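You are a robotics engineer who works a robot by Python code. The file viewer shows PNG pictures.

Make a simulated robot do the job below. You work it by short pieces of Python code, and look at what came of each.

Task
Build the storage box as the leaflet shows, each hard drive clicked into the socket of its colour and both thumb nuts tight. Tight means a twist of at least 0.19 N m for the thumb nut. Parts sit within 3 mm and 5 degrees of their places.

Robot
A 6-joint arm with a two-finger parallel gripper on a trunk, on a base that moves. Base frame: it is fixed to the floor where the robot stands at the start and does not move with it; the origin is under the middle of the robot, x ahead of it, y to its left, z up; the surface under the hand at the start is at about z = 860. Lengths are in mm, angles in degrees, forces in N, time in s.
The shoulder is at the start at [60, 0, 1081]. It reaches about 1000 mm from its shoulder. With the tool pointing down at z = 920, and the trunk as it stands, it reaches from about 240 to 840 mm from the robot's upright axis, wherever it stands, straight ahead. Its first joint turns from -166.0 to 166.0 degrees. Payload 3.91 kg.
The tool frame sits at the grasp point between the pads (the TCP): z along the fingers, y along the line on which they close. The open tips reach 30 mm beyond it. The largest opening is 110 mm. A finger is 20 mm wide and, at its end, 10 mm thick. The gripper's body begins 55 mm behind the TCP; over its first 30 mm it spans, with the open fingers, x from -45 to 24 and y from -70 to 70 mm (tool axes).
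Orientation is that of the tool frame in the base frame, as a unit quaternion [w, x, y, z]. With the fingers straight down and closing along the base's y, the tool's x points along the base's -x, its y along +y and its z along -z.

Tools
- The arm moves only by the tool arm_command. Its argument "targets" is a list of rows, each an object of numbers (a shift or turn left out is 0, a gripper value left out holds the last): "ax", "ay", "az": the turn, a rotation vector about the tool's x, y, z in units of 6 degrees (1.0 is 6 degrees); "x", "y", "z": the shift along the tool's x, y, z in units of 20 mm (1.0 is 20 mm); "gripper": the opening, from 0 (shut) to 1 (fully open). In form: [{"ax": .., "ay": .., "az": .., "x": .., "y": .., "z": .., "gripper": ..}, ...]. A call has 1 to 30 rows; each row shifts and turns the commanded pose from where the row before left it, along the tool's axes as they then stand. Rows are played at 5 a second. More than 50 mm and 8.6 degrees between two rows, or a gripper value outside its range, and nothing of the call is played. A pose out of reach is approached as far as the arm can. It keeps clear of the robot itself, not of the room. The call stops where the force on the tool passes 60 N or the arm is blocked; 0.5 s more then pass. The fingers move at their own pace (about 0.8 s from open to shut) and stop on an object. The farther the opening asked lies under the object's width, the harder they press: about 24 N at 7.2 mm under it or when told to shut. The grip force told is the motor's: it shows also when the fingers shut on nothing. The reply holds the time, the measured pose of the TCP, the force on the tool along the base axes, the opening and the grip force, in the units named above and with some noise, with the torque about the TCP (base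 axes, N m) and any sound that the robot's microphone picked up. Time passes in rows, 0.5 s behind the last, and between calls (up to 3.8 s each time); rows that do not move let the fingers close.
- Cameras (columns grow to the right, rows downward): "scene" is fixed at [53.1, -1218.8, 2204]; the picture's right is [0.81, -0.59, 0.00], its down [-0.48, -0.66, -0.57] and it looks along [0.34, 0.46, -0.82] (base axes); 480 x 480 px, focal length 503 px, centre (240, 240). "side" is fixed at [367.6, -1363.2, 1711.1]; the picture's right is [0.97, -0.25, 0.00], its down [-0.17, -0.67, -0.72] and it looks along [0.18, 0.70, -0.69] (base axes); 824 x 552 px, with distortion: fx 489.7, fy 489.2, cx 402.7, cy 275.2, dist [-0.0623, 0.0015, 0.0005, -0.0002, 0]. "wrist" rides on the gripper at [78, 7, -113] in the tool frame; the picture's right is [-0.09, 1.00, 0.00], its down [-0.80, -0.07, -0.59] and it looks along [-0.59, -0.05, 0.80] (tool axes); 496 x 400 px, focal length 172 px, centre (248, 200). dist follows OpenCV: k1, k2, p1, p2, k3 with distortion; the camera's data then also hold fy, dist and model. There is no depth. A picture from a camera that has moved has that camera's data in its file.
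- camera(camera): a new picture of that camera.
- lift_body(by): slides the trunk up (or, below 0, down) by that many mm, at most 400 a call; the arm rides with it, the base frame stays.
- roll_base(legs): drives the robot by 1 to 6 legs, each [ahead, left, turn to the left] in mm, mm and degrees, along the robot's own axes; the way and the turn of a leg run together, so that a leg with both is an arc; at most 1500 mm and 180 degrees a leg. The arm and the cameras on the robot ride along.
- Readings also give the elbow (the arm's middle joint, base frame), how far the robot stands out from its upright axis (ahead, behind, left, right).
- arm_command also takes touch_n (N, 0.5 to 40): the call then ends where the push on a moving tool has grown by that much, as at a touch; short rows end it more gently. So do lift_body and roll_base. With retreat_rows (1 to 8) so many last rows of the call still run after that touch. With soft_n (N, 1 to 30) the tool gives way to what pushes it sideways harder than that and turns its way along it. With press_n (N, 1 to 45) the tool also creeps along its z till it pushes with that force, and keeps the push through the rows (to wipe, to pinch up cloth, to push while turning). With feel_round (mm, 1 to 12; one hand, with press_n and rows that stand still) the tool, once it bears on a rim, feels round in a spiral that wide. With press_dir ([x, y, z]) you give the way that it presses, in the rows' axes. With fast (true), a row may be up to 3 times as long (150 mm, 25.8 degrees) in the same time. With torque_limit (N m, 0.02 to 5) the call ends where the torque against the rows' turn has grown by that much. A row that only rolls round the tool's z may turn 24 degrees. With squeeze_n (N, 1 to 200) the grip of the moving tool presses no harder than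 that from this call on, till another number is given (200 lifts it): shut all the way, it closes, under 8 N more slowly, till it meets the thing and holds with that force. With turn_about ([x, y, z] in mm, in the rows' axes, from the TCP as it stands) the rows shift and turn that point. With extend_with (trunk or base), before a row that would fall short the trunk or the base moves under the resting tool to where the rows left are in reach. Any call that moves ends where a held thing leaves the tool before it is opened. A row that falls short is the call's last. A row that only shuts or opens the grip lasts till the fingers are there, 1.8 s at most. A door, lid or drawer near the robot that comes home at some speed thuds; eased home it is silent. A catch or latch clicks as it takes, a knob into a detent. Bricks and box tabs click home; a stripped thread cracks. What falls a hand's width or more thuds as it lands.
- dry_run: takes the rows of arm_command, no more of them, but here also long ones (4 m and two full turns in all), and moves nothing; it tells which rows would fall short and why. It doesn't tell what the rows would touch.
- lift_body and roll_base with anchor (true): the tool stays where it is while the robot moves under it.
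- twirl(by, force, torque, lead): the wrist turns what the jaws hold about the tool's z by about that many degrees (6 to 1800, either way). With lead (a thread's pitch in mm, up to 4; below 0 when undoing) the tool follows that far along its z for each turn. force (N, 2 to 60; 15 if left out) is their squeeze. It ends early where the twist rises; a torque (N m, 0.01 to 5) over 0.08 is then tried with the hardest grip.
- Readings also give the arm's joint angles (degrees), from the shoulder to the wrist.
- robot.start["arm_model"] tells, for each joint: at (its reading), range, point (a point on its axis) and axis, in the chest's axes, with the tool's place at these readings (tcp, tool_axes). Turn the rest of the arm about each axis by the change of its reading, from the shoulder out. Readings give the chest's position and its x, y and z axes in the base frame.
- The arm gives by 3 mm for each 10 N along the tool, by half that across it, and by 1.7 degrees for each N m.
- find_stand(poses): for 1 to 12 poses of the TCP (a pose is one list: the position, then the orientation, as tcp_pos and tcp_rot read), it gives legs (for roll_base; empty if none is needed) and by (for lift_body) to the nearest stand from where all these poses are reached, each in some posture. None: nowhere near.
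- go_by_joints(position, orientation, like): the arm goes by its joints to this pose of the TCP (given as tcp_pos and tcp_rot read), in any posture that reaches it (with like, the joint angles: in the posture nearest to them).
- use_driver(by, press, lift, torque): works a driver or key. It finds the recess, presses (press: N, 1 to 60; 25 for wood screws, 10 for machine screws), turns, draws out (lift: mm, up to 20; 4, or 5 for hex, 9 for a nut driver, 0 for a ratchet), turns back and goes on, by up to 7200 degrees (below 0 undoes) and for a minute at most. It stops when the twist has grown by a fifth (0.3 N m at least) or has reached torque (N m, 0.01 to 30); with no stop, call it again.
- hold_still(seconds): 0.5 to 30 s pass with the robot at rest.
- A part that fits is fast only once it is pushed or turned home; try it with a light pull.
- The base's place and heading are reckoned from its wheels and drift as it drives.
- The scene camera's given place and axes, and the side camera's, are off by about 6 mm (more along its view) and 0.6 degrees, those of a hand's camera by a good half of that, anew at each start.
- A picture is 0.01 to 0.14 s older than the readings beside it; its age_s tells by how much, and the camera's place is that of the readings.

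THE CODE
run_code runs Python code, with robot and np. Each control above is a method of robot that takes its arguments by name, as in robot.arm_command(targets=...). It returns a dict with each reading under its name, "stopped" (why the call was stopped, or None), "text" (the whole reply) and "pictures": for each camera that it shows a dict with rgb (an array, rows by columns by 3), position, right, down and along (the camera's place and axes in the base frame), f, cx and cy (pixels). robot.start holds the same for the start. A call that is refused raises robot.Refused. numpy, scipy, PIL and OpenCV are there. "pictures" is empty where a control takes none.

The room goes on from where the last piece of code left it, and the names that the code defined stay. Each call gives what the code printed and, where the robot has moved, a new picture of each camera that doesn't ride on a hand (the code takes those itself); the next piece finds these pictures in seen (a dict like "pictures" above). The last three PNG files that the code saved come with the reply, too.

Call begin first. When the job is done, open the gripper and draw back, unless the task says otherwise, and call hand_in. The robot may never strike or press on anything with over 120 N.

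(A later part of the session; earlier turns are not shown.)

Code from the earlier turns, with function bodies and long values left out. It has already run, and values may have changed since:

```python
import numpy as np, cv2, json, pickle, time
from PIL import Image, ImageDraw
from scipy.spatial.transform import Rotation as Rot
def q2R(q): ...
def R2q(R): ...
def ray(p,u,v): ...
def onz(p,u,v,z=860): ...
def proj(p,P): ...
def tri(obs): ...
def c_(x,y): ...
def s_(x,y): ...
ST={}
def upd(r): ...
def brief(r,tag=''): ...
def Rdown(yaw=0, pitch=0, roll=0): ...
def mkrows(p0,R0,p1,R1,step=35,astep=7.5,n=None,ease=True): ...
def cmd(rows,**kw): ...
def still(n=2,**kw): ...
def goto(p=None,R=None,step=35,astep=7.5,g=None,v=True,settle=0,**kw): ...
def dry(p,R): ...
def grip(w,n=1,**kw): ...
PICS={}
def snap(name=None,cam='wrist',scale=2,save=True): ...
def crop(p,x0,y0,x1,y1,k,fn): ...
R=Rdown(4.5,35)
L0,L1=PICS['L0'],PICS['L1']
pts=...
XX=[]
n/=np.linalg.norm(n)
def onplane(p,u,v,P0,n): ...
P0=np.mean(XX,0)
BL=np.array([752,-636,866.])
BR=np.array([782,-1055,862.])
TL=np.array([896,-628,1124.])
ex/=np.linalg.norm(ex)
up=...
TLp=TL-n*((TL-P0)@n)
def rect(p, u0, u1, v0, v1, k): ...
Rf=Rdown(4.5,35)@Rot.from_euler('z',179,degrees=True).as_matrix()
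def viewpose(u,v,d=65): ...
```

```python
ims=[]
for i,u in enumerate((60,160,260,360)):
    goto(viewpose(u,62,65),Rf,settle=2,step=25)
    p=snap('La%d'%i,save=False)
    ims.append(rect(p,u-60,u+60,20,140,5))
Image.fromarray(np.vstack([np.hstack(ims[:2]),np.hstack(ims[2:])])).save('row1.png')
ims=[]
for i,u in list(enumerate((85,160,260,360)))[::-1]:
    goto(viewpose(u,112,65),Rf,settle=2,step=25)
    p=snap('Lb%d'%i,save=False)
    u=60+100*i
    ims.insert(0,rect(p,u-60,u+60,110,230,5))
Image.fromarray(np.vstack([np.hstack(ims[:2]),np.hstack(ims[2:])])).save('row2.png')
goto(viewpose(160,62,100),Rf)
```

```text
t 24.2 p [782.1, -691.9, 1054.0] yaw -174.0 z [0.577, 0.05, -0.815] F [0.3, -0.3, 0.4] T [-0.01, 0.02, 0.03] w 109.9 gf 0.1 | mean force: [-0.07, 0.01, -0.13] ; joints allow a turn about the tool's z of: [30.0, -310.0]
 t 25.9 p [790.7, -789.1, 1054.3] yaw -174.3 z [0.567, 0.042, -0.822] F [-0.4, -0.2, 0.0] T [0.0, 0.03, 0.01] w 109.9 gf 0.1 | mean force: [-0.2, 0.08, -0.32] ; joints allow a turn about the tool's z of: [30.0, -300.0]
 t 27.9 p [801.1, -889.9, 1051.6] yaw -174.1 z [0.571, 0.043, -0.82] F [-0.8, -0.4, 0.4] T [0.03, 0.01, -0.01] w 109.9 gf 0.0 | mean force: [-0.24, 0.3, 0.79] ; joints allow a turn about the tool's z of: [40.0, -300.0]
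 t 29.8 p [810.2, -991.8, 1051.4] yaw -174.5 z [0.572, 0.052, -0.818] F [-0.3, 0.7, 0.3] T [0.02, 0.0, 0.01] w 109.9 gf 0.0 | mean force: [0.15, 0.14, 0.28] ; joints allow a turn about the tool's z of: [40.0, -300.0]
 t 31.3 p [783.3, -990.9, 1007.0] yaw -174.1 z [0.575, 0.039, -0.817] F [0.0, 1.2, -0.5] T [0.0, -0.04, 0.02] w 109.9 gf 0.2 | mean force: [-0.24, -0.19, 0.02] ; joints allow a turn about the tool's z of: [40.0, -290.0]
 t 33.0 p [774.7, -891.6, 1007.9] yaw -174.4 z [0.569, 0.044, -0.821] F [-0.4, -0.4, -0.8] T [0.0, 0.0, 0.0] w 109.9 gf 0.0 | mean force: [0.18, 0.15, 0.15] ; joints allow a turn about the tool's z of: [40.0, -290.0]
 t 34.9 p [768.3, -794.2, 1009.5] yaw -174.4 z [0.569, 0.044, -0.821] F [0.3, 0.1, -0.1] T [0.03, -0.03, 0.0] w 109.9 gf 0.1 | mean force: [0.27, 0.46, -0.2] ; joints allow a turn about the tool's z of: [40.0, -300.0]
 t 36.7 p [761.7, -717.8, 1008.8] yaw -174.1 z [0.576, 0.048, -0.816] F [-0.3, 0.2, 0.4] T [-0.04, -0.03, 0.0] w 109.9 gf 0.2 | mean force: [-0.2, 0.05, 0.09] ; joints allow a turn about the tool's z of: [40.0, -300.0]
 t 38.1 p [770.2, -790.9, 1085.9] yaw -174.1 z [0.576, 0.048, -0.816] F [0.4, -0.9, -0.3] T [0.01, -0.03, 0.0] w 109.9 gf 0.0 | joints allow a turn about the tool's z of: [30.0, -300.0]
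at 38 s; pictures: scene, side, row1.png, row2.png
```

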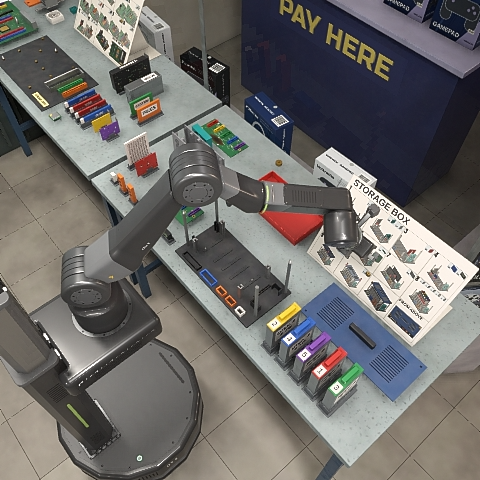

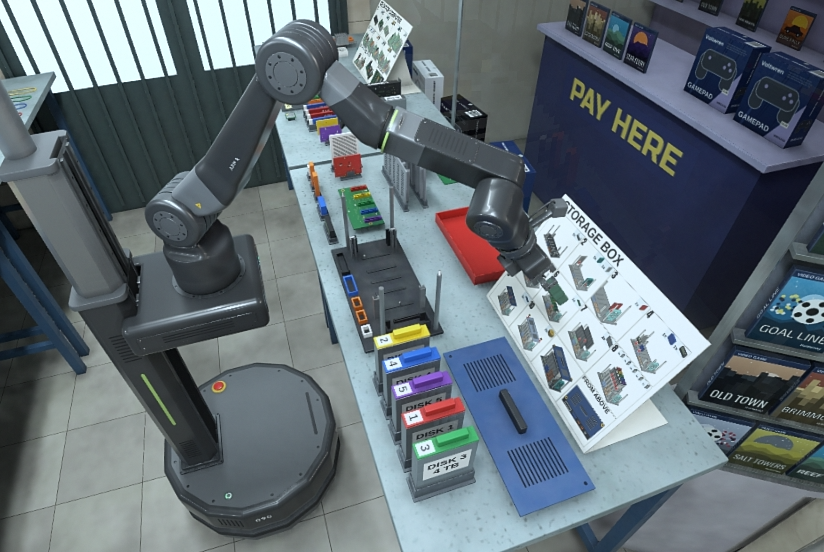

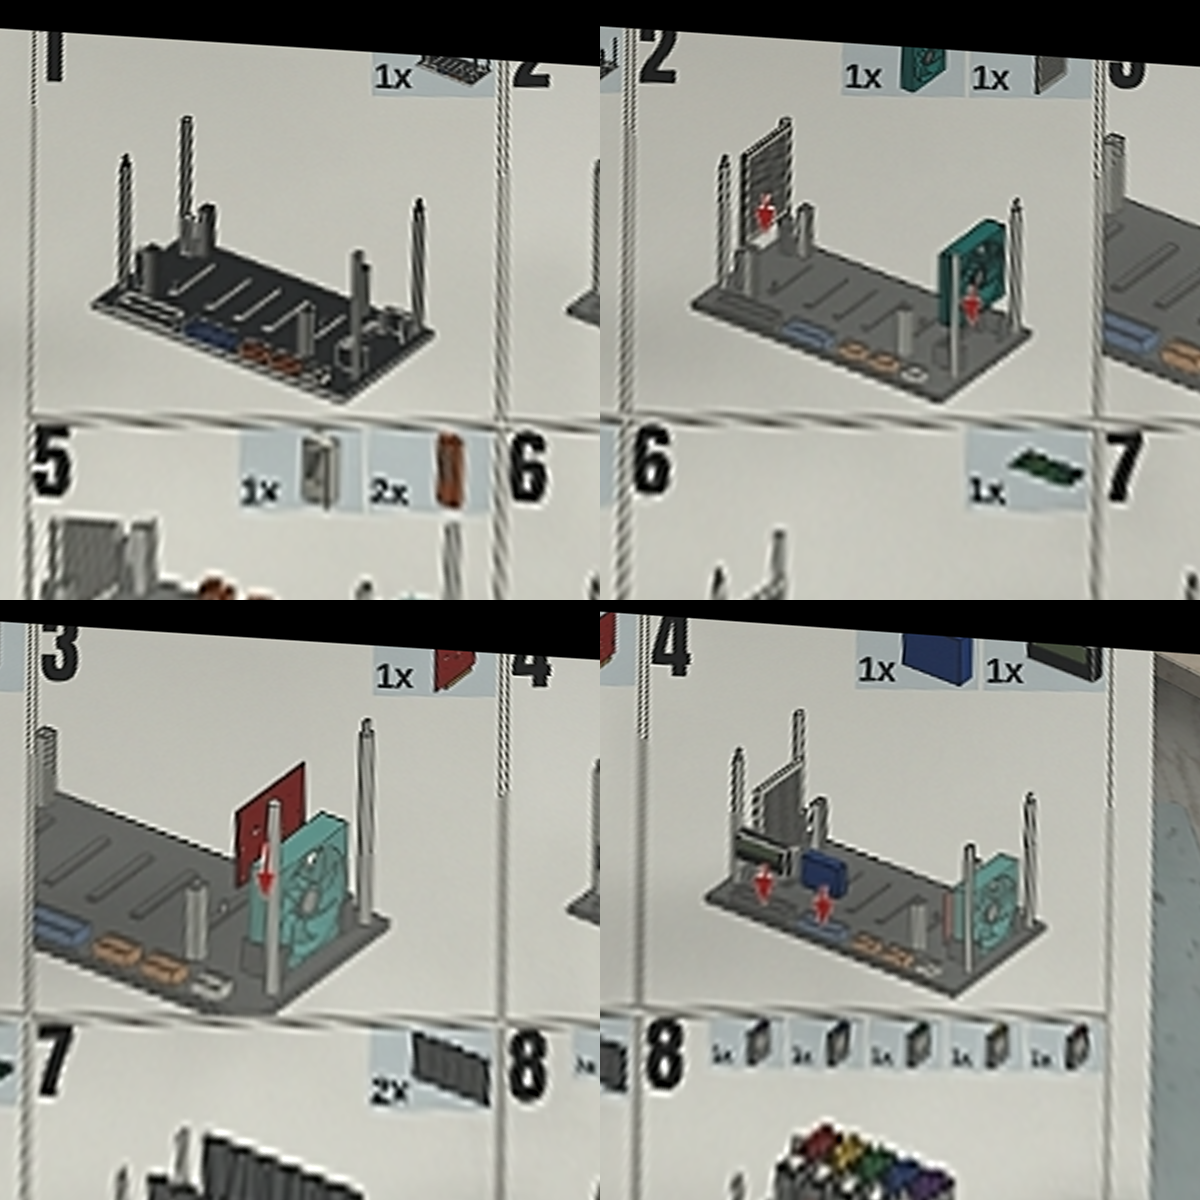

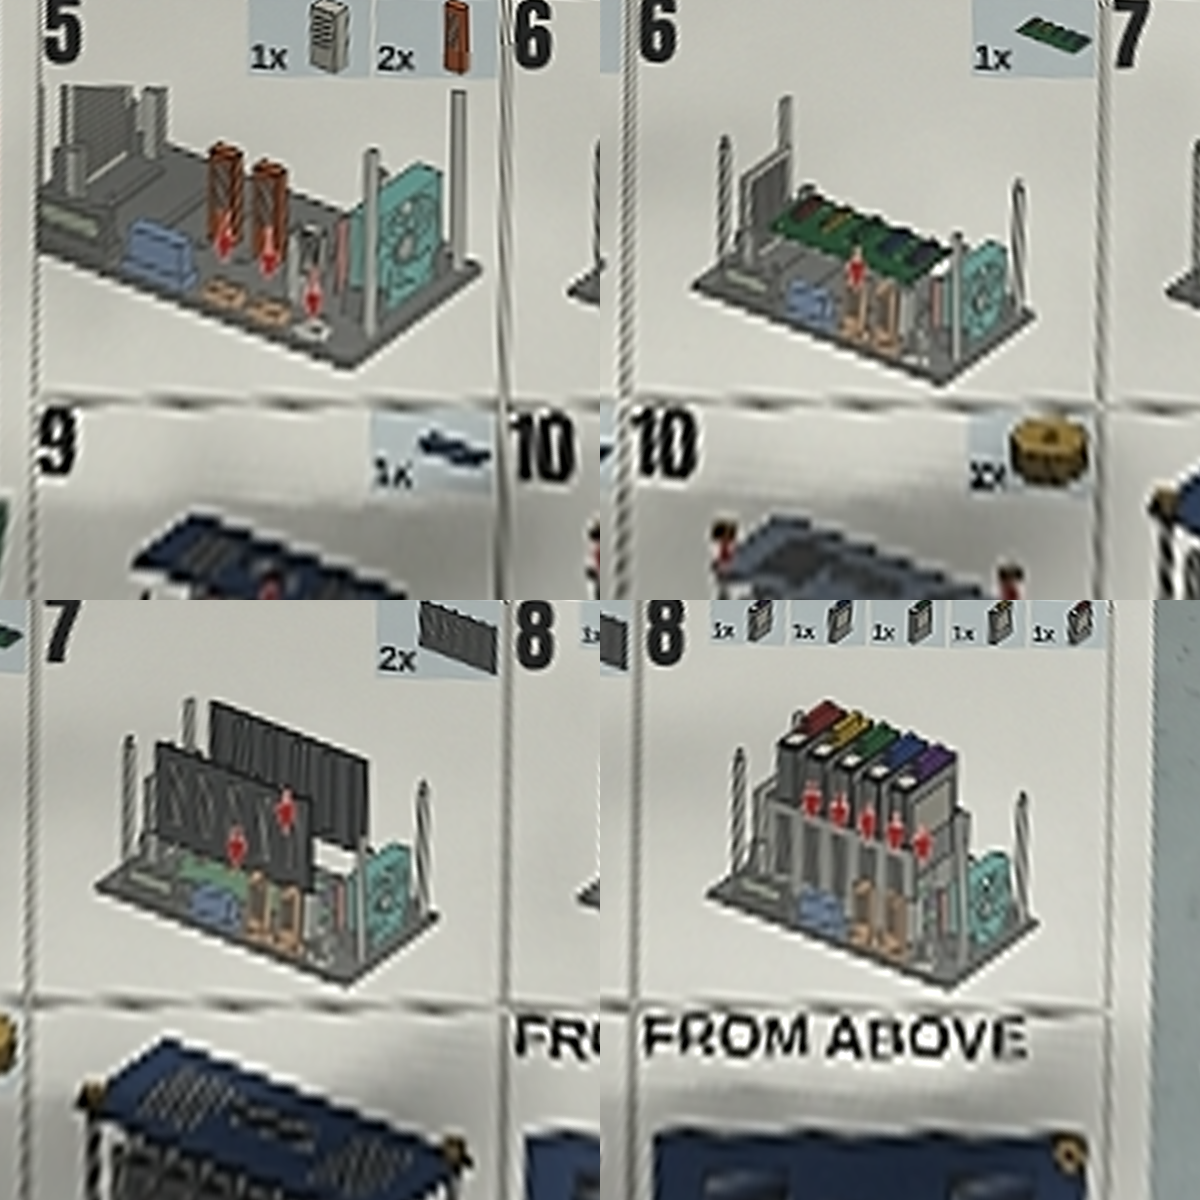

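```python
Image.fromarray(rect(PICS['L0'],0,420,180,305,4)).save('row3.png')
goto([740,-790,1230],Rf)
goto([740,-650,1270],Rdown(4.5,35))
goto([800,-480,1270],Rdown(4.5,10),settle=2)
snap('S0');
```

```text
t 39.8 p [740.8, -792.0, 1228.4] yaw -174.2 z [0.568, 0.045, -0.822] F [0.1, 0.0, 0.4] T [-0.04, 0.01, 0.03] w 109.9 gf 0.1 | joints allow a turn about the tool's z of: [30.0, -310.0]
 t 45.5 p [737.2, -648.3, 1272.0] yaw 4.4 z [0.571, 0.047, -0.82] F [-1.4, 0.7, -0.2] T [-0.01, -0.02, 0.0] w 109.9 gf 0.1 | joints allow a turn about the tool's z of: [190.0, -150.0]
 t 48.1 p [800.9, -482.3, 1267.7] yaw 4.3 z [0.175, 0.009, -0.984] F [-0.5, 0.1, -1.1] T [0.02, -0.01, 0.0] w 109.9 gf 0.1 | mean force: [0.03, -0.16, 0.18] ; joints allow a turn about the tool's z of: [170.0, -170.0]
at 48 s; pictures: scene, side, row3.png, S0.png
```

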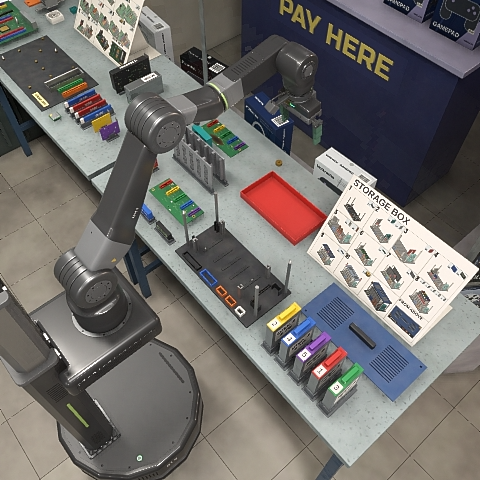

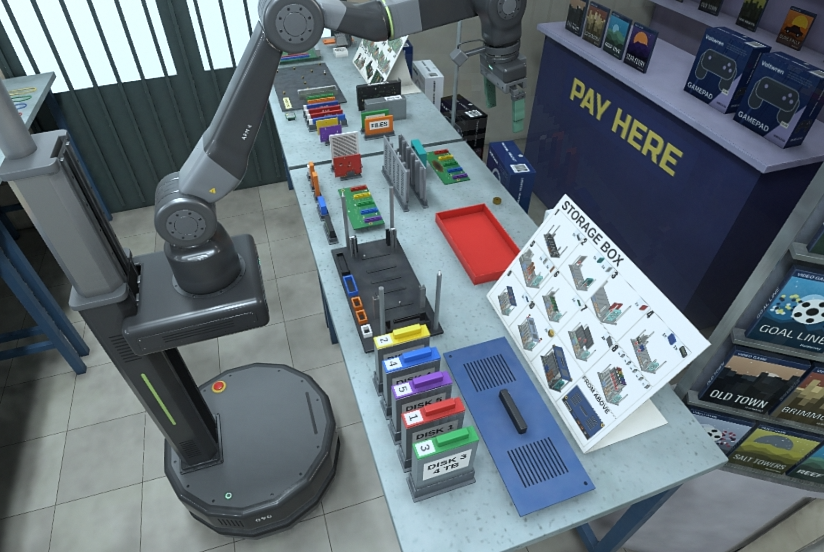

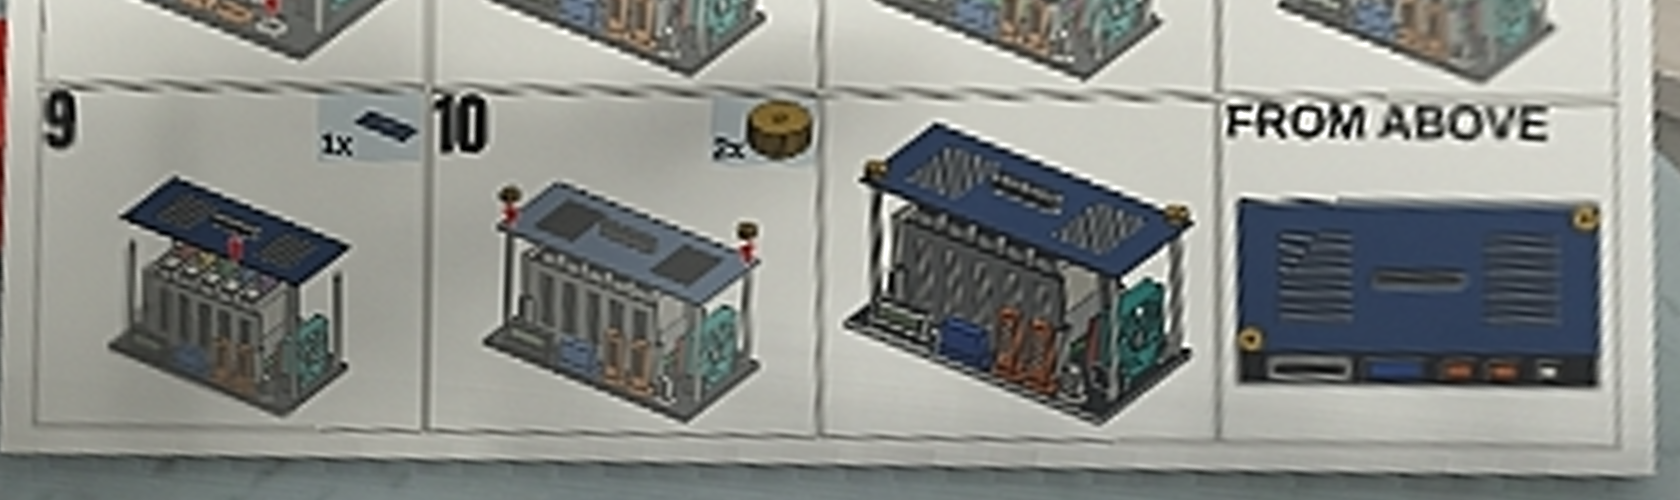

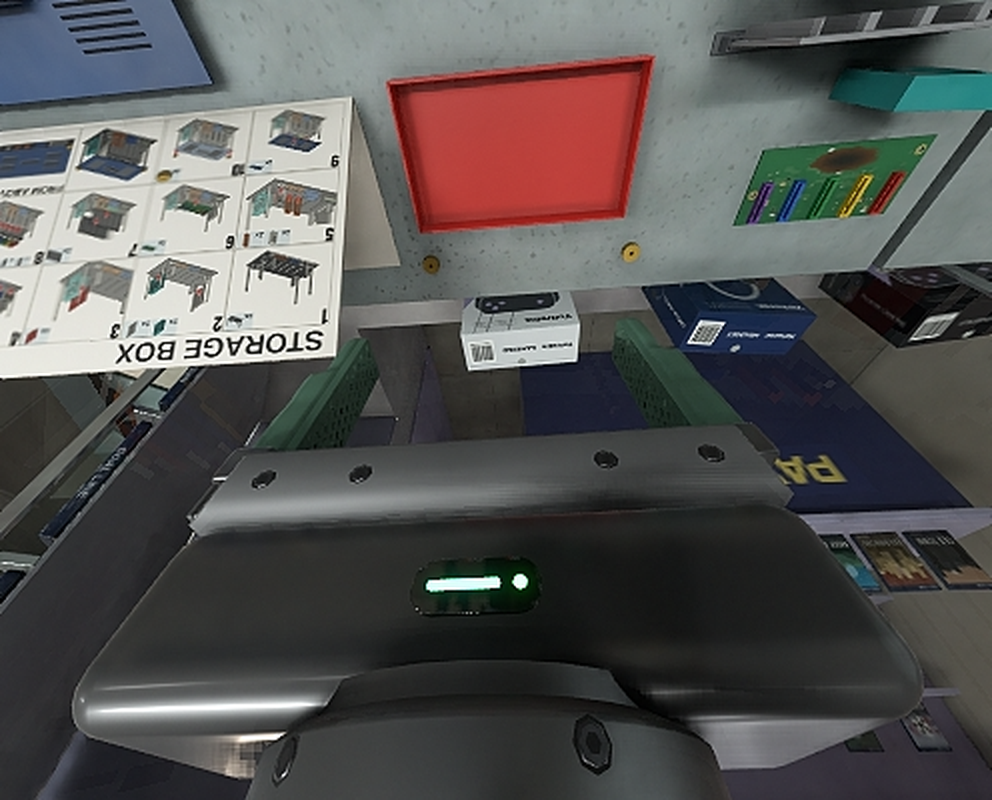

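```python
for i in range(6):
    r=still(1); p=robot.camera(camera='wrist')['pictures']['wrist']
    R=ST['R']; C=np.array([p['right'],p['down'],p['along']]).T
    print(r['tcp_pos'],r['tcp_rot'],p['position'],R.T@(p['position']-ST['p']),np.degrees(Rot.from_matrix(R.T@C).as_rotvec()), r['joint angles'], r['pictures'].keys())
for k,p in PICS.items():
    C=np.array([p['right'],p['down'],p['along']]).T
    print(k,p['R'].T@(p['position']-p['tcp']),np.degrees(Rot.from_matrix(p['R'].T@C).as_rotvec()))
print(onz(PICS['S0'],431/2,264/2,870),onz(PICS['S0'],631/2,252/2,870))
import os; print(os.cpu_count())
```

```text
[801.0, -482.2, 1267.6] [0.088, -0.037, 0.995, 0.001] [ 705.  -481.8 1365.4] [  77.07    7.05 -113.1 ] [-27.61 -30.19  91.42] [-0.5, 44.8, 0.0, 35.9, -0.5, 89.1, 0.6] dict_keys([])
[801.0, -482.2, 1267.6] [0.088, -0.037, 0.995, 0.001] [ 705.  -481.8 1365.4] [  77.07    7.05 -113.1 ] [-27.61 -30.19  91.41] [-0.5, 44.8, 0.0, 35.9, -0.5, 89.1, 0.6] dict_keys([])
[801.0, -482.2, 1267.6] [0.088, -0.037, 0.995, 0.001] [ 705.  -481.8 1365.4] [  77.07    7.05 -113.1 ] [-27.61 -30.19  91.41] [-0.5, 44.8, 0.0, 35.9, -0.5, 89.1, 0.6] dict_keys([])
[801.0, -482.2, 1267.6] [0.088, -0.037, 0.995, 0.001] [ 705.  -481.8 1365.4] [  77.07    7.05 -113.1 ] [-27.61 -30.19  91.41] [-0.5, 44.8, 0.0, 35.9, -0.5, 89.1, 0.6] dict_keys([])
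[801.0, -482.2, 1267.6] [0.088, -0.037, 0.995, 0.001] [ 705.  -481.8 1365.4] [  77.07    7.05 -113.1 ] [-27.61 -30.19  91.41] [-0.5, 44.8, 0.0, 35.9, -0.5, 89.1, 0.6] dict_keys([])
[801.0, -482.2, 1267.6] [0.088, -0.037, 0.995, 0.001] [ 705.  -481.8 1365.4] [  77.07    7.05 -113.1 ] [-27.61 -30.19  91.41] [-0.5, 44.8, 0.0, 35.9, -0.5, 89.1, 0.6] dict_keys([])
w1 [  77.92    7.92 -113.11] [-27.55 -30.02  91.6 ]
L0 [  77.52    5.83 -111.39] [-27.54 -30.3   91.51]
L1 [  79.29    6.69 -112.05] [-27.67 -30.18  91.53]
L2 [  78.34    7.61 -113.39] [-27.68 -30.3   91.48]
La0 [  79.1     6.11 -112.17] [-27.74 -30.25  91.48]
La1 [  78.43    6.21 -111.16] [-27.46 -30.23  91.49]
La2 [  78.83    5.61 -112.71] [-27.57 -30.12  91.59]
La3 [  78.92    6.81 -113.07] [-27.75 -30.02  91.61]
Lb3 [  78.34    7.13 -111.66] [-27.58 -30.14  91.45]
Lb2 [  78.13    7.07 -112.22] [-27.52 -30.04  91.64]
Lb1 [  77.42    6.64 -111.5 ] [-27.57 -30.07  91.55]
Lb0 [  77.68    6.3  -111.82] [-27.63 -30.09  91.51]
S0 [  76.97    7.04 -113.08] [-27.61 -30.19  91.42]
[ 935.15 -575.49  870.  ] [ 922.2  -284.45  870.  ]
2
at 50 s; pictures: scene, side
```

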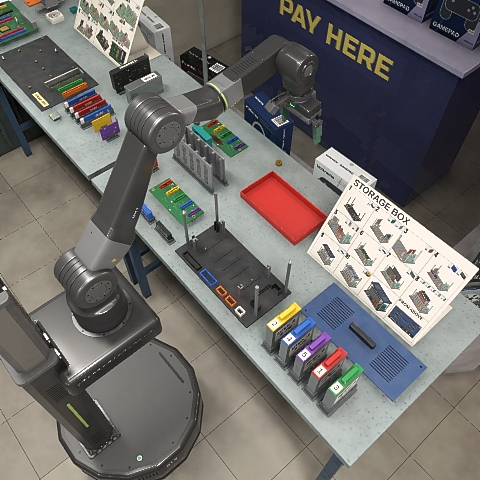

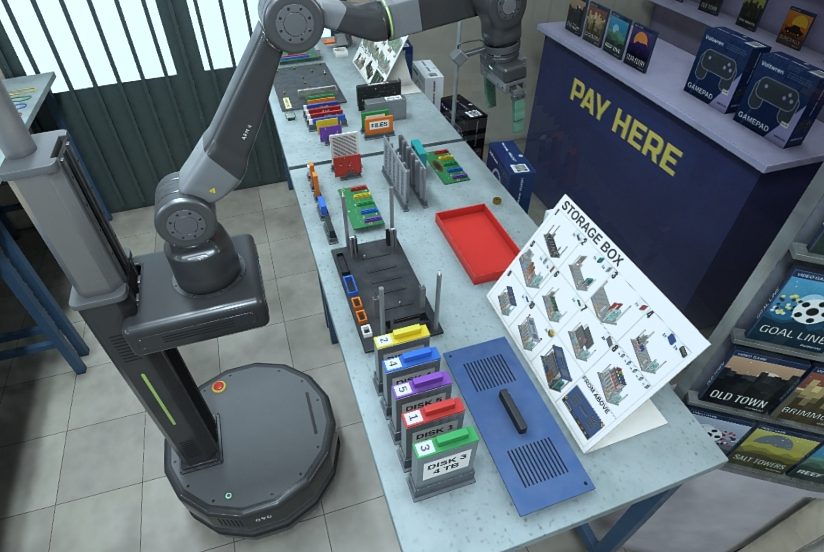

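```python
def camat(cx,cy,z,R):
    # tcp so that camera xy is cx,cy
    o=R@np.array([78,7,-113.]); return np.array([cx-o[0],cy-o[1],z])
goto([600,-520,1150],Rdown(4.5))
i=0
for yaw,cx,cy,z in [(4.5,450,-540,1100),(4.5,450,-660,1100),(4.5,440,-420,1100),(94.5,510,-500,1100),(94.5,520,-620,1100),(94.5,530,-740,1100),(150,590,-620,1110),(4.5,500,-560,1160),(-85.5,520,-620,1100),(-85.5,510,-500,1100),(-85.5,500,-380,1100),(-150,590,-480,1110)]:
    R=Rdown(yaw)
    # go through intermediate yaw so as not to wind the wrong way
    R0=ST['R']; y0=np.degrees(np.arctan2(-R0[1,0],-R0[0,0]))
    if abs(yaw-y0)>170: goto(None,Rdown((yaw+y0)/2),v=False)
    goto(camat(cx,cy,z,R),R,settle=2)
    snap('B%d'%i,save=False); i+=1
def sheet(names,fn,k=2,h=230,cols=2):
    ims=[cv2.resize(PICS[n]['rgb'][:h],None,fx=k,fy=k,interpolation=cv2.INTER_CUBIC) for n in names]
    while len(ims)%cols: ims.append(ims[0]*0)
    Image.fromarray(np.vstack([np.hstack(ims[j:j+cols]) for j in range(0,len(ims),cols)])).save(fn)
sheet(['B%d'%j for j in range(6)],'a.png'); sheet(['B%d'%j for j in range(6,12)],'b.png')
```

```text
t 52.2 p [600.4, -522.1, 1151.1] yaw 4.8 z [0.002, 0.004, -1.0] F [-0.2, -0.4, -0.1] T [0.01, -0.03, 0.01] w 109.9 gf 0.1 | joints allow a turn about the tool's z of: [170.0, -170.0]
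 t 53.6 p [529.9, -539.1, 1097.8] yaw 4.2 z [-0.004, -0.006, -1.0] F [-0.2, 0.0, -0.3] T [-0.01, -0.01, 0.0] w 109.9 gf 0.1 | mean force: [-0.1, 0.15, -0.5] ; joints allow a turn about the tool's z of: [170.0, -160.0]
 t 56.1 p [528.0, -660.7, 1101.1] yaw 4.8 z [0.002, 0.0, -1.0] F [0.6, -0.1, -0.6] T [0.03, 0.0, 0.0] w 109.9 gf 0.0 | mean force: [0.04, -0.03, -0.1] ; joints allow a turn about the tool's z of: [190.0, -150.0]
 t 58.8 p [516.8, -420.2, 1101.9] yaw 4.2 z [-0.0, 0.004, -1.0] F [-0.1, 0.4, -1.1] T [-0.01, 0.01, 0.0] w 109.9 gf 0.1 | mean force: [0.02, 0.31, -0.13] ; joints allow a turn about the tool's z of: [160.0, -180.0]
 t 62.2 p [513.0, -419.9, 1099.6] yaw 94.5 z [0.001, 0.007, -1.0] F [-0.4, 0.5, -0.3] T [0.02, 0.02, -0.02] w 109.9 gf 0.0 | mean force: [-0.26, 0.11, -0.39] ; joints allow a turn about the tool's z of: [250.0, -90.0]
 t 63.9 p [519.9, -542.9, 1101.1] yaw 94.5 z [0.0, -0.006, -1.0] F [-0.6, -1.0, 0.1] T [-0.04, -0.02, -0.02] w 109.9 gf 0.0 | mean force: [-0.05, -0.09, -0.08] ; joints allow a turn about the tool's z of: [260.0, -70.0]
 t 65.6 p [532.5, -662.5, 1098.4] yaw 94.6 z [0.001, 0.001, -1.0] F [0.6, -0.2, 0.4] T [-0.02, 0.01, -0.03] w 109.9 gf 0.1 | mean force: [0.43, -0.67, 0.24] ; joints allow a turn about the tool's z of: [280.0, -60.0]
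 t 68.1 p [522.9, -573.6, 1111.4] yaw 150.1 z [0.001, -0.002, -1.0] F [-0.5, 0.1, 0.3] T [-0.03, 0.02, 0.02] w 109.9 gf 0.0 | mean force: [-0.24, 0.16, -0.29] ; joints allow a turn about the tool's z of: [320.0, -10.0]
 t 73.0 p [580.4, -561.0, 1159.8] yaw 4.6 z [-0.004, -0.002, -1.0] F [-0.5, 1.1, -0.6] T [-0.03, -0.01, 0.01] w 109.9 gf 0.2 | mean force: [0.02, 0.1, -0.26] ; joints allow a turn about the tool's z of: [180.0, -160.0]
 t 76.5 p [520.2, -700.0, 1098.4] yaw -85.4 z [-0.002, 0.01, -1.0] F [0.6, 0.1, -0.2] T [-0.03, 0.02, 0.0] w 109.9 gf 0.0 | mean force: [-0.24, -0.43, 0.26] ; joints allow a turn about the tool's z of: [100.0, -230.0]
 t 78.2 p [508.6, -578.6, 1100.6] yaw -85.5 z [-0.001, -0.004, -1.0] F [0.0, 0.5, 0.7] T [-0.01, 0.02, 0.02] w 109.9 gf 0.0 | mean force: [0.26, 0.35, 0.04] ; joints allow a turn about the tool's z of: [90.0, -250.0]
 t 80.1 p [499.8, -456.9, 1100.0] yaw -85.5 z [-0.001, -0.004, -1.0] F [-0.4, 0.5, -0.9] T [-0.03, -0.01, -0.04] w 109.9 gf 0.0 | mean force: [0.28, 0.0, -0.35] ; joints allow a turn about the tool's z of: [70.0, -270.0]
 t 82.7 p [518.9, -512.7, 1108.0] yaw -149.9 z [0.003, 0.005, -1.0] F [-0.3, 0.1, 0.1] T [0.02, 0.02, -0.03] w 109.9 gf 0.2 | mean force: [-0.56, -0.08, -0.05] ; joints allow a turn about the tool's z of: [10.0, -320.0]
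at 83 s; pictures: scene, side, a.png, b.png
```

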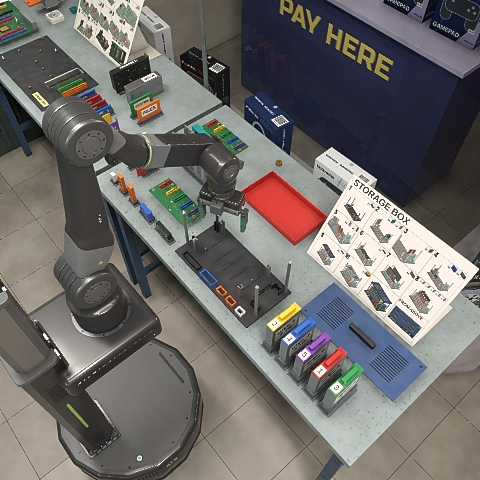

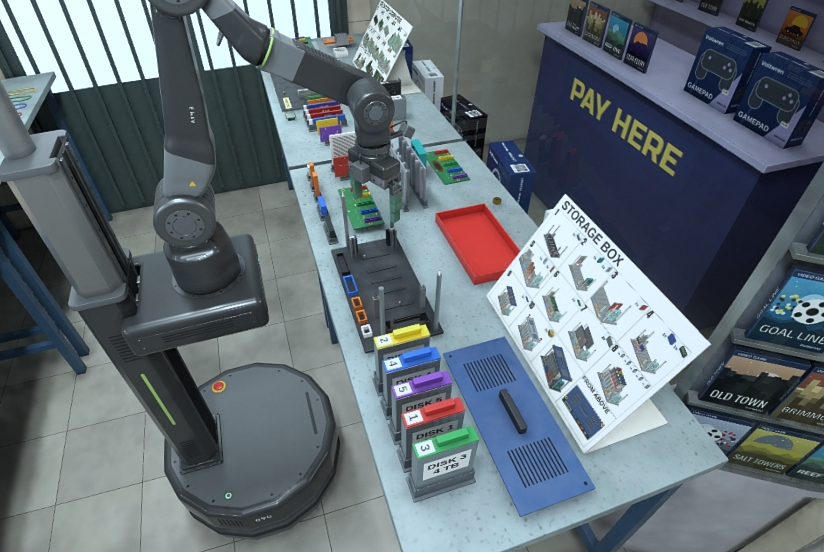

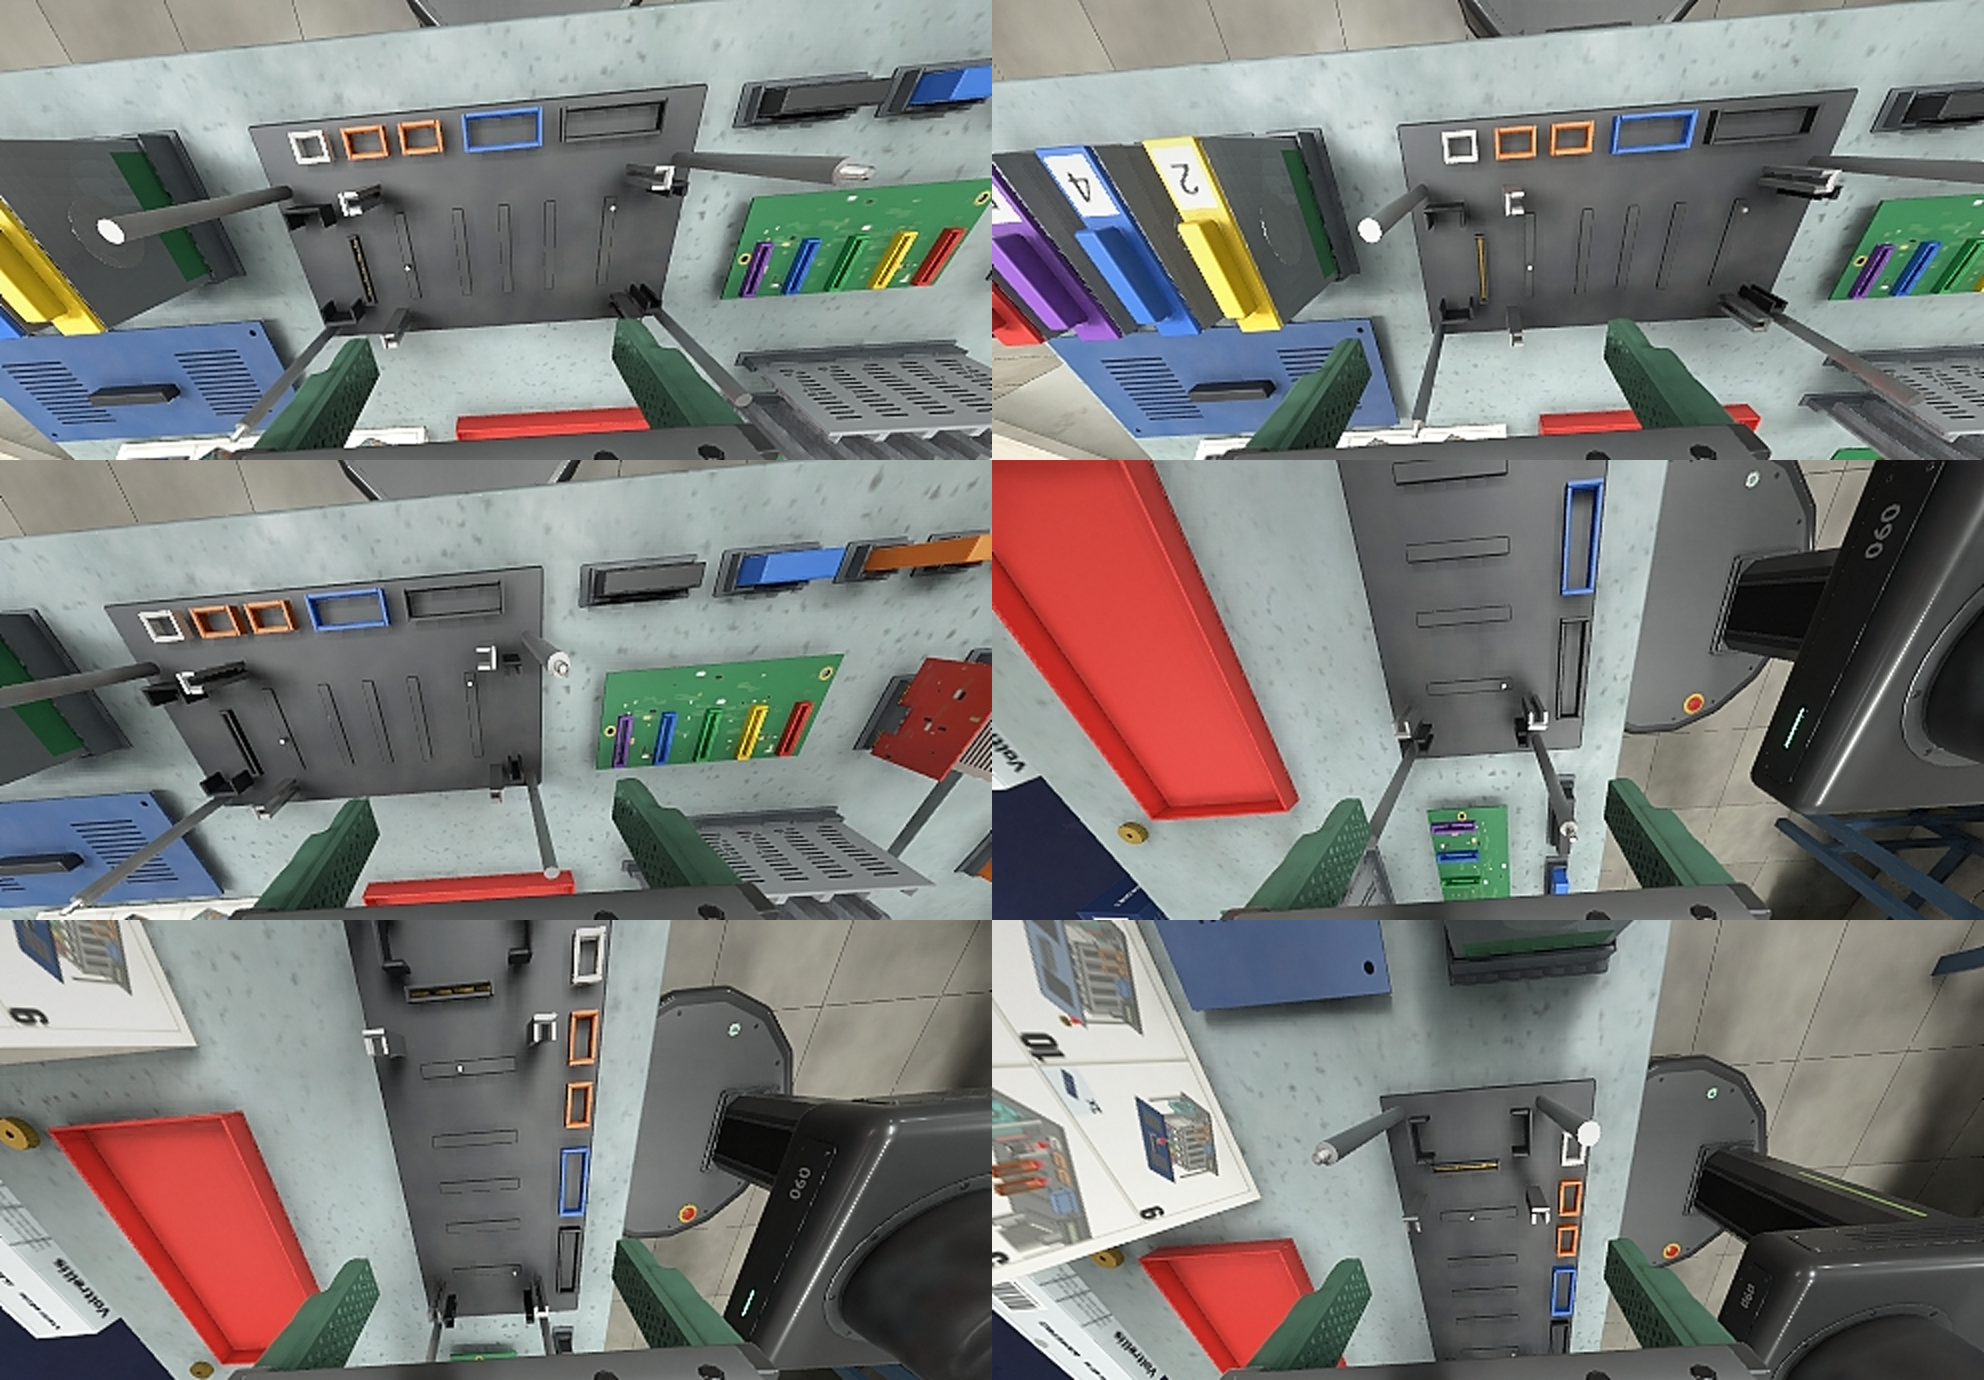

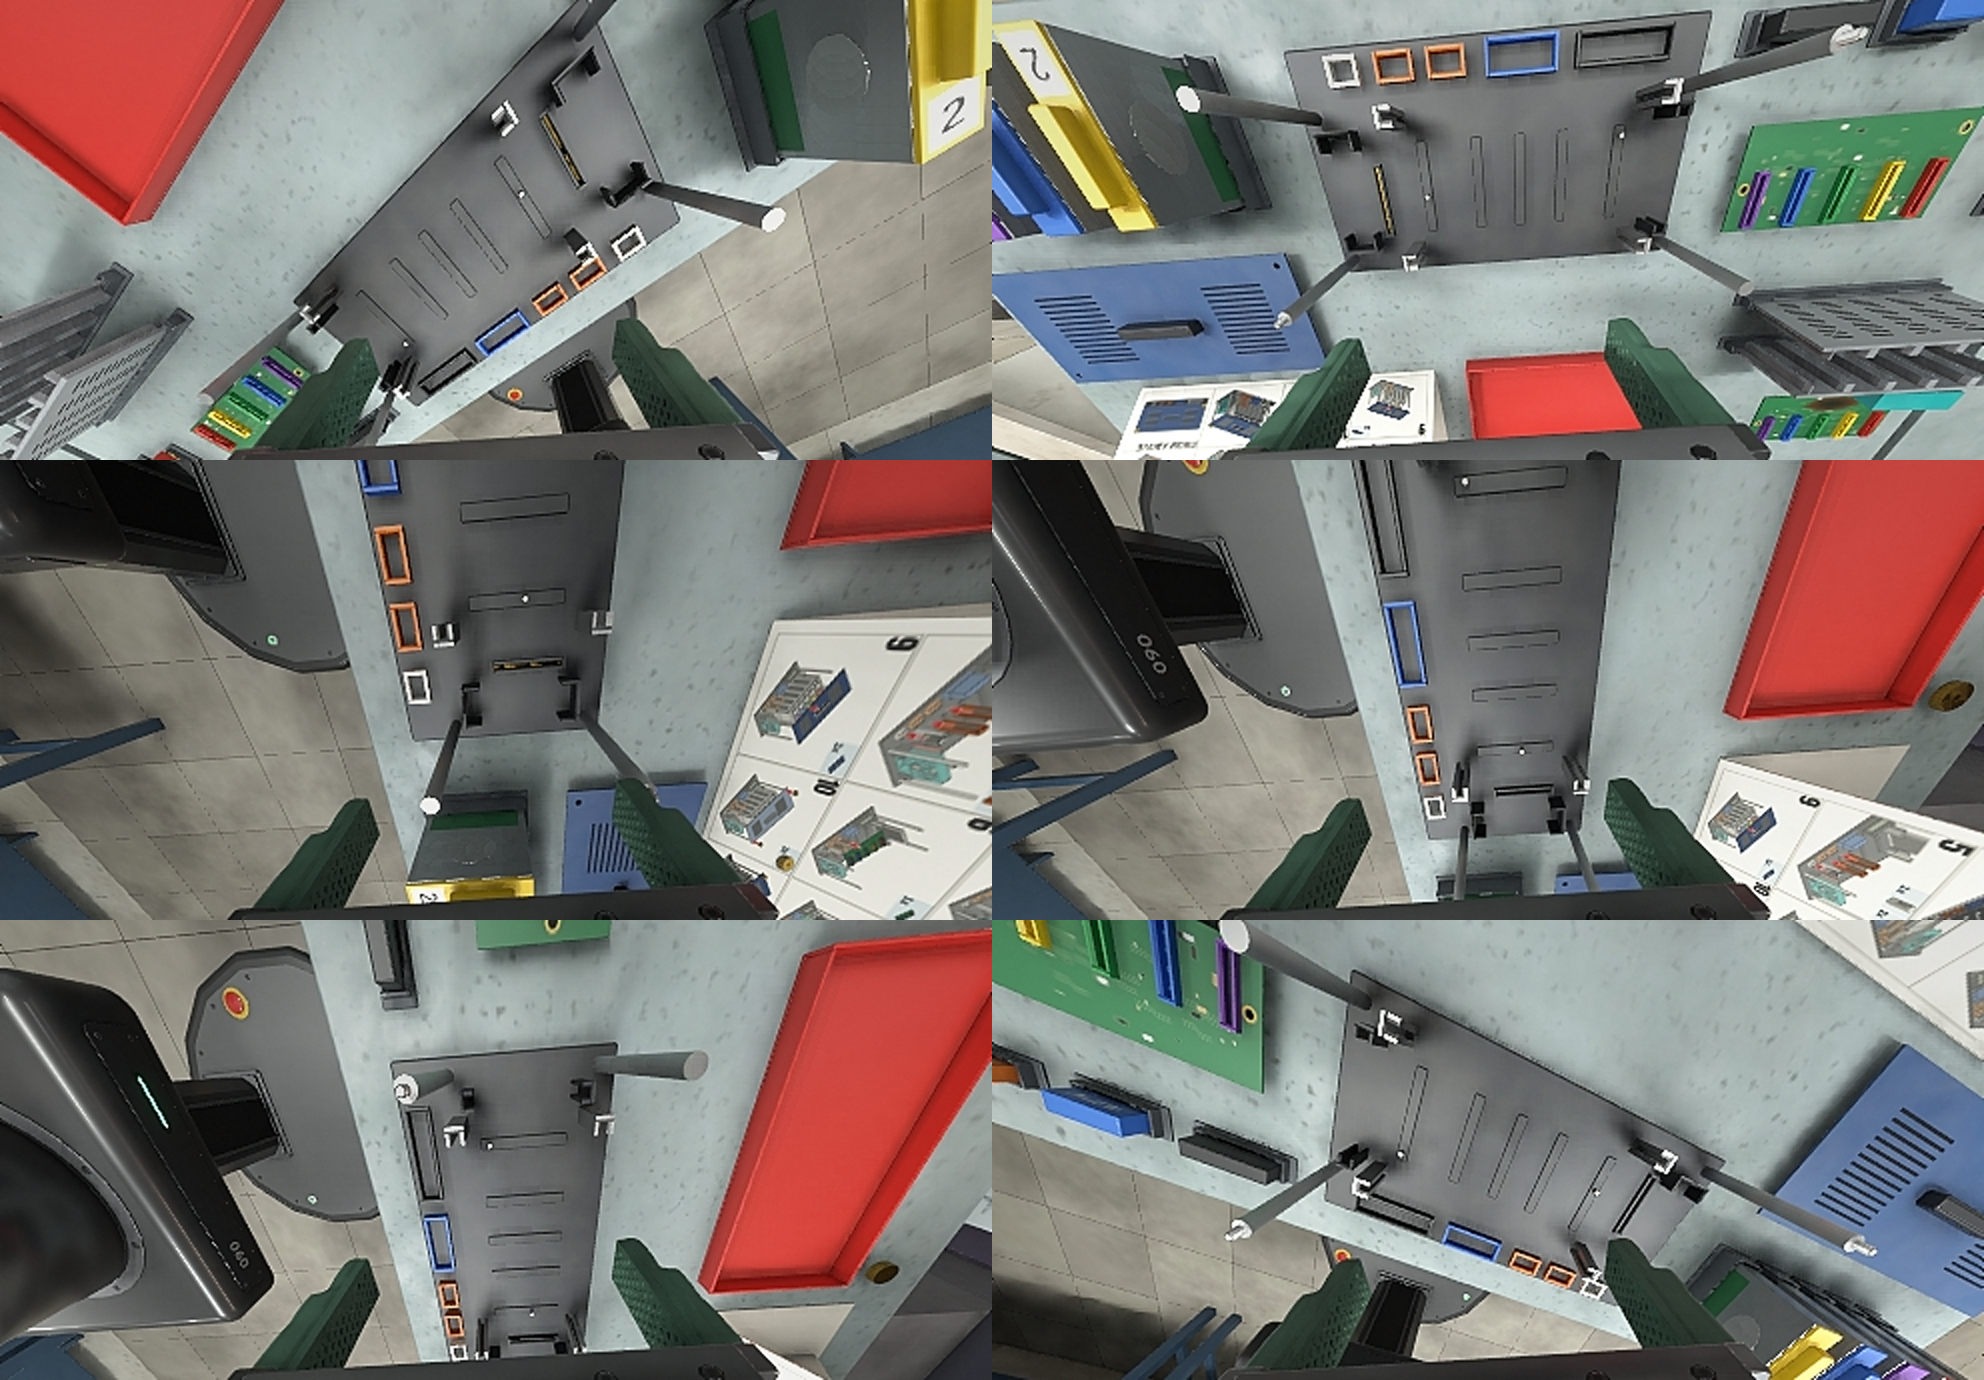

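```python
def curyaw():
    R0=ST['R']; return np.degrees(np.arctan2(-R0[1,0],-R0[0,0]))
def gy(p,yaw,pitch=0,**kw):
    y0=curyaw()
    if abs(yaw-y0)>170:
        goto((ST['p']+np.array(p))/2,Rdown((yaw+y0)/2),v=False)
    return goto(p,Rdown(yaw,pitch),**kw)
i=0
for yaw,cx,cy,z in [(-85.5,450,-260,1090),(-85.5,450,-120,1060),(-85.5,460,20,1060),(-85.5,680,20,1080),(-85.5,680,-120,1080),(4.5,600,-100,1080),(4.5,480,-100,1080),(4.5,330,-40,1060),(4.5,340,-220,1060),(94.5,450,-250,1080),(94.5,470,-120,1060),(94.5,680,-230,1080)]:
    gy(camat(cx,cy,z,Rdown(yaw)),yaw,settle=2)
    snap('P%d'%i,save=False); i+=1
sheet(['P%d'%j for j in range(6)],'a.png'); sheet(['P%d'%j for j in range(6,12)],'b.png')
```

```text
t 86.1 p [449.8, -337.6, 1089.0] yaw -85.9 z [-0.004, -0.002, -1.0] F [-0.1, 0.3, 0.0] T [0.01, -0.01, -0.01] w 109.9 gf 0.1 | mean force: [-0.22, 0.04, -0.27] ; joints allow a turn about the tool's z of: [50.0, -290.0]
 t 88.0 p [449.9, -199.1, 1062.8] yaw -85.4 z [0.004, -0.001, -1.0] F [0.1, -0.5, 0.0] T [-0.02, -0.01, 0.01] w 109.9 gf 0.1 | mean force: [0.31, 0.55, -0.47] ; joints allow a turn about the tool's z of: [30.0, -300.0]
 t 90.5 p [457.7, -58.2, 1057.3] yaw -85.4 z [0.003, 0.0, -1.0] F [0.1, 0.5, -0.1] T [-0.03, -0.01, -0.01] w 109.9 gf 0.0 | mean force: [-0.01, -0.07, -0.24] ; joints allow a turn about the tool's z of: [20.0, -310.0]
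 t 93.0 p [679.7, -57.3, 1079.0] yaw -85.9 z [0.0, -0.003, -1.0] F [0.6, -0.7, 0.9] T [0.02, 0.03, 0.0] w 109.9 gf 0.1 | mean force: [0.24, 0.2, 0.13] ; joints allow a turn about the tool's z of: [40.0, -300.0]
 t 94.9 p [679.6, -199.5, 1080.8] yaw -85.4 z [-0.001, -0.004, -1.0] F [0.0, 0.6, 0.1] T [-0.06, 0.02, -0.01] w 109.9 gf 0.2 | mean force: [0.16, -0.22, -0.11] ; joints allow a turn about the tool's z of: [50.0, -290.0]
 t 98.2 p [677.8, -100.8, 1081.1] yaw 4.6 z [-0.002, 0.006, -1.0] F [0.4, -0.3, 0.4] T [-0.01, -0.01, 0.0] w 109.9 gf 0.0 | mean force: [0.29, 0.46, -0.12] ; joints allow a turn about the tool's z of: [130.0, -200.0]
 t 99.9 p [559.1, -102.1, 1078.8] yaw 4.5 z [0.004, 0.0, -1.0] F [-0.4, -0.9, -0.1] T [0.0, 0.0, 0.0] w 109.9 gf 0.1 | mean force: [0.03, -0.16, 0.65] ; joints allow a turn about the tool's z of: [130.0, -210.0]
 t 101.8 p [408.7, -41.4, 1062.5] yaw 4.5 z [-0.002, -0.0, -1.0] F [-0.2, -0.4, 0.3] T [0.01, -0.02, -0.01] w 109.9 gf 0.1 | mean force: [0.18, 0.12, -0.17] ; joints allow a turn about the tool's z of: [110.0, -230.0]
 t 104.1 p [419.1, -219.9, 1058.2] yaw 4.5 z [-0.002, -0.0, -1.0] F [1.0, -0.2, 0.2] T [0.04, 0.02, 0.02] w 109.9 gf 0.0 | mean force: [-0.06, -0.15, 0.25] ; joints allow a turn about the tool's z of: [120.0, -220.0]
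 t 107.5 p [449.4, -171.6, 1080.2] yaw 94.6 z [0.0, -0.003, -1.0] F [-0.1, 0.7, 0.3] T [0.01, 0.02, -0.02] w 109.9 gf 0.0 | mean force: [-0.52, 0.19, -0.49] ; joints allow a turn about the tool's z of: [210.0, -130.0]
 t 109.2 p [471.5, -39.6, 1060.8] yaw 94.6 z [0.0, -0.003, -1.0] F [-0.8, 0.1, -0.1] T [0.0, -0.01, 0.03] w 109.9 gf 0.0 | mean force: [0.2, 0.32, 0.1] ; joints allow a turn about the tool's z of: [200.0, -130.0]
 t 111.5 p [681.9, -153.3, 1076.5] yaw 94.6 z [-0.0, 0.003, -1.0] F [-0.1, 1.1, -0.1] T [0.02, 0.01, 0.0] w 109.9 gf 0.0 | mean force: [0.19, -0.05, 0.3] ; joints allow a turn about the tool's z of: [230.0, -110.0]
at 112 s; pictures: scene, side, a.png, b.png
```

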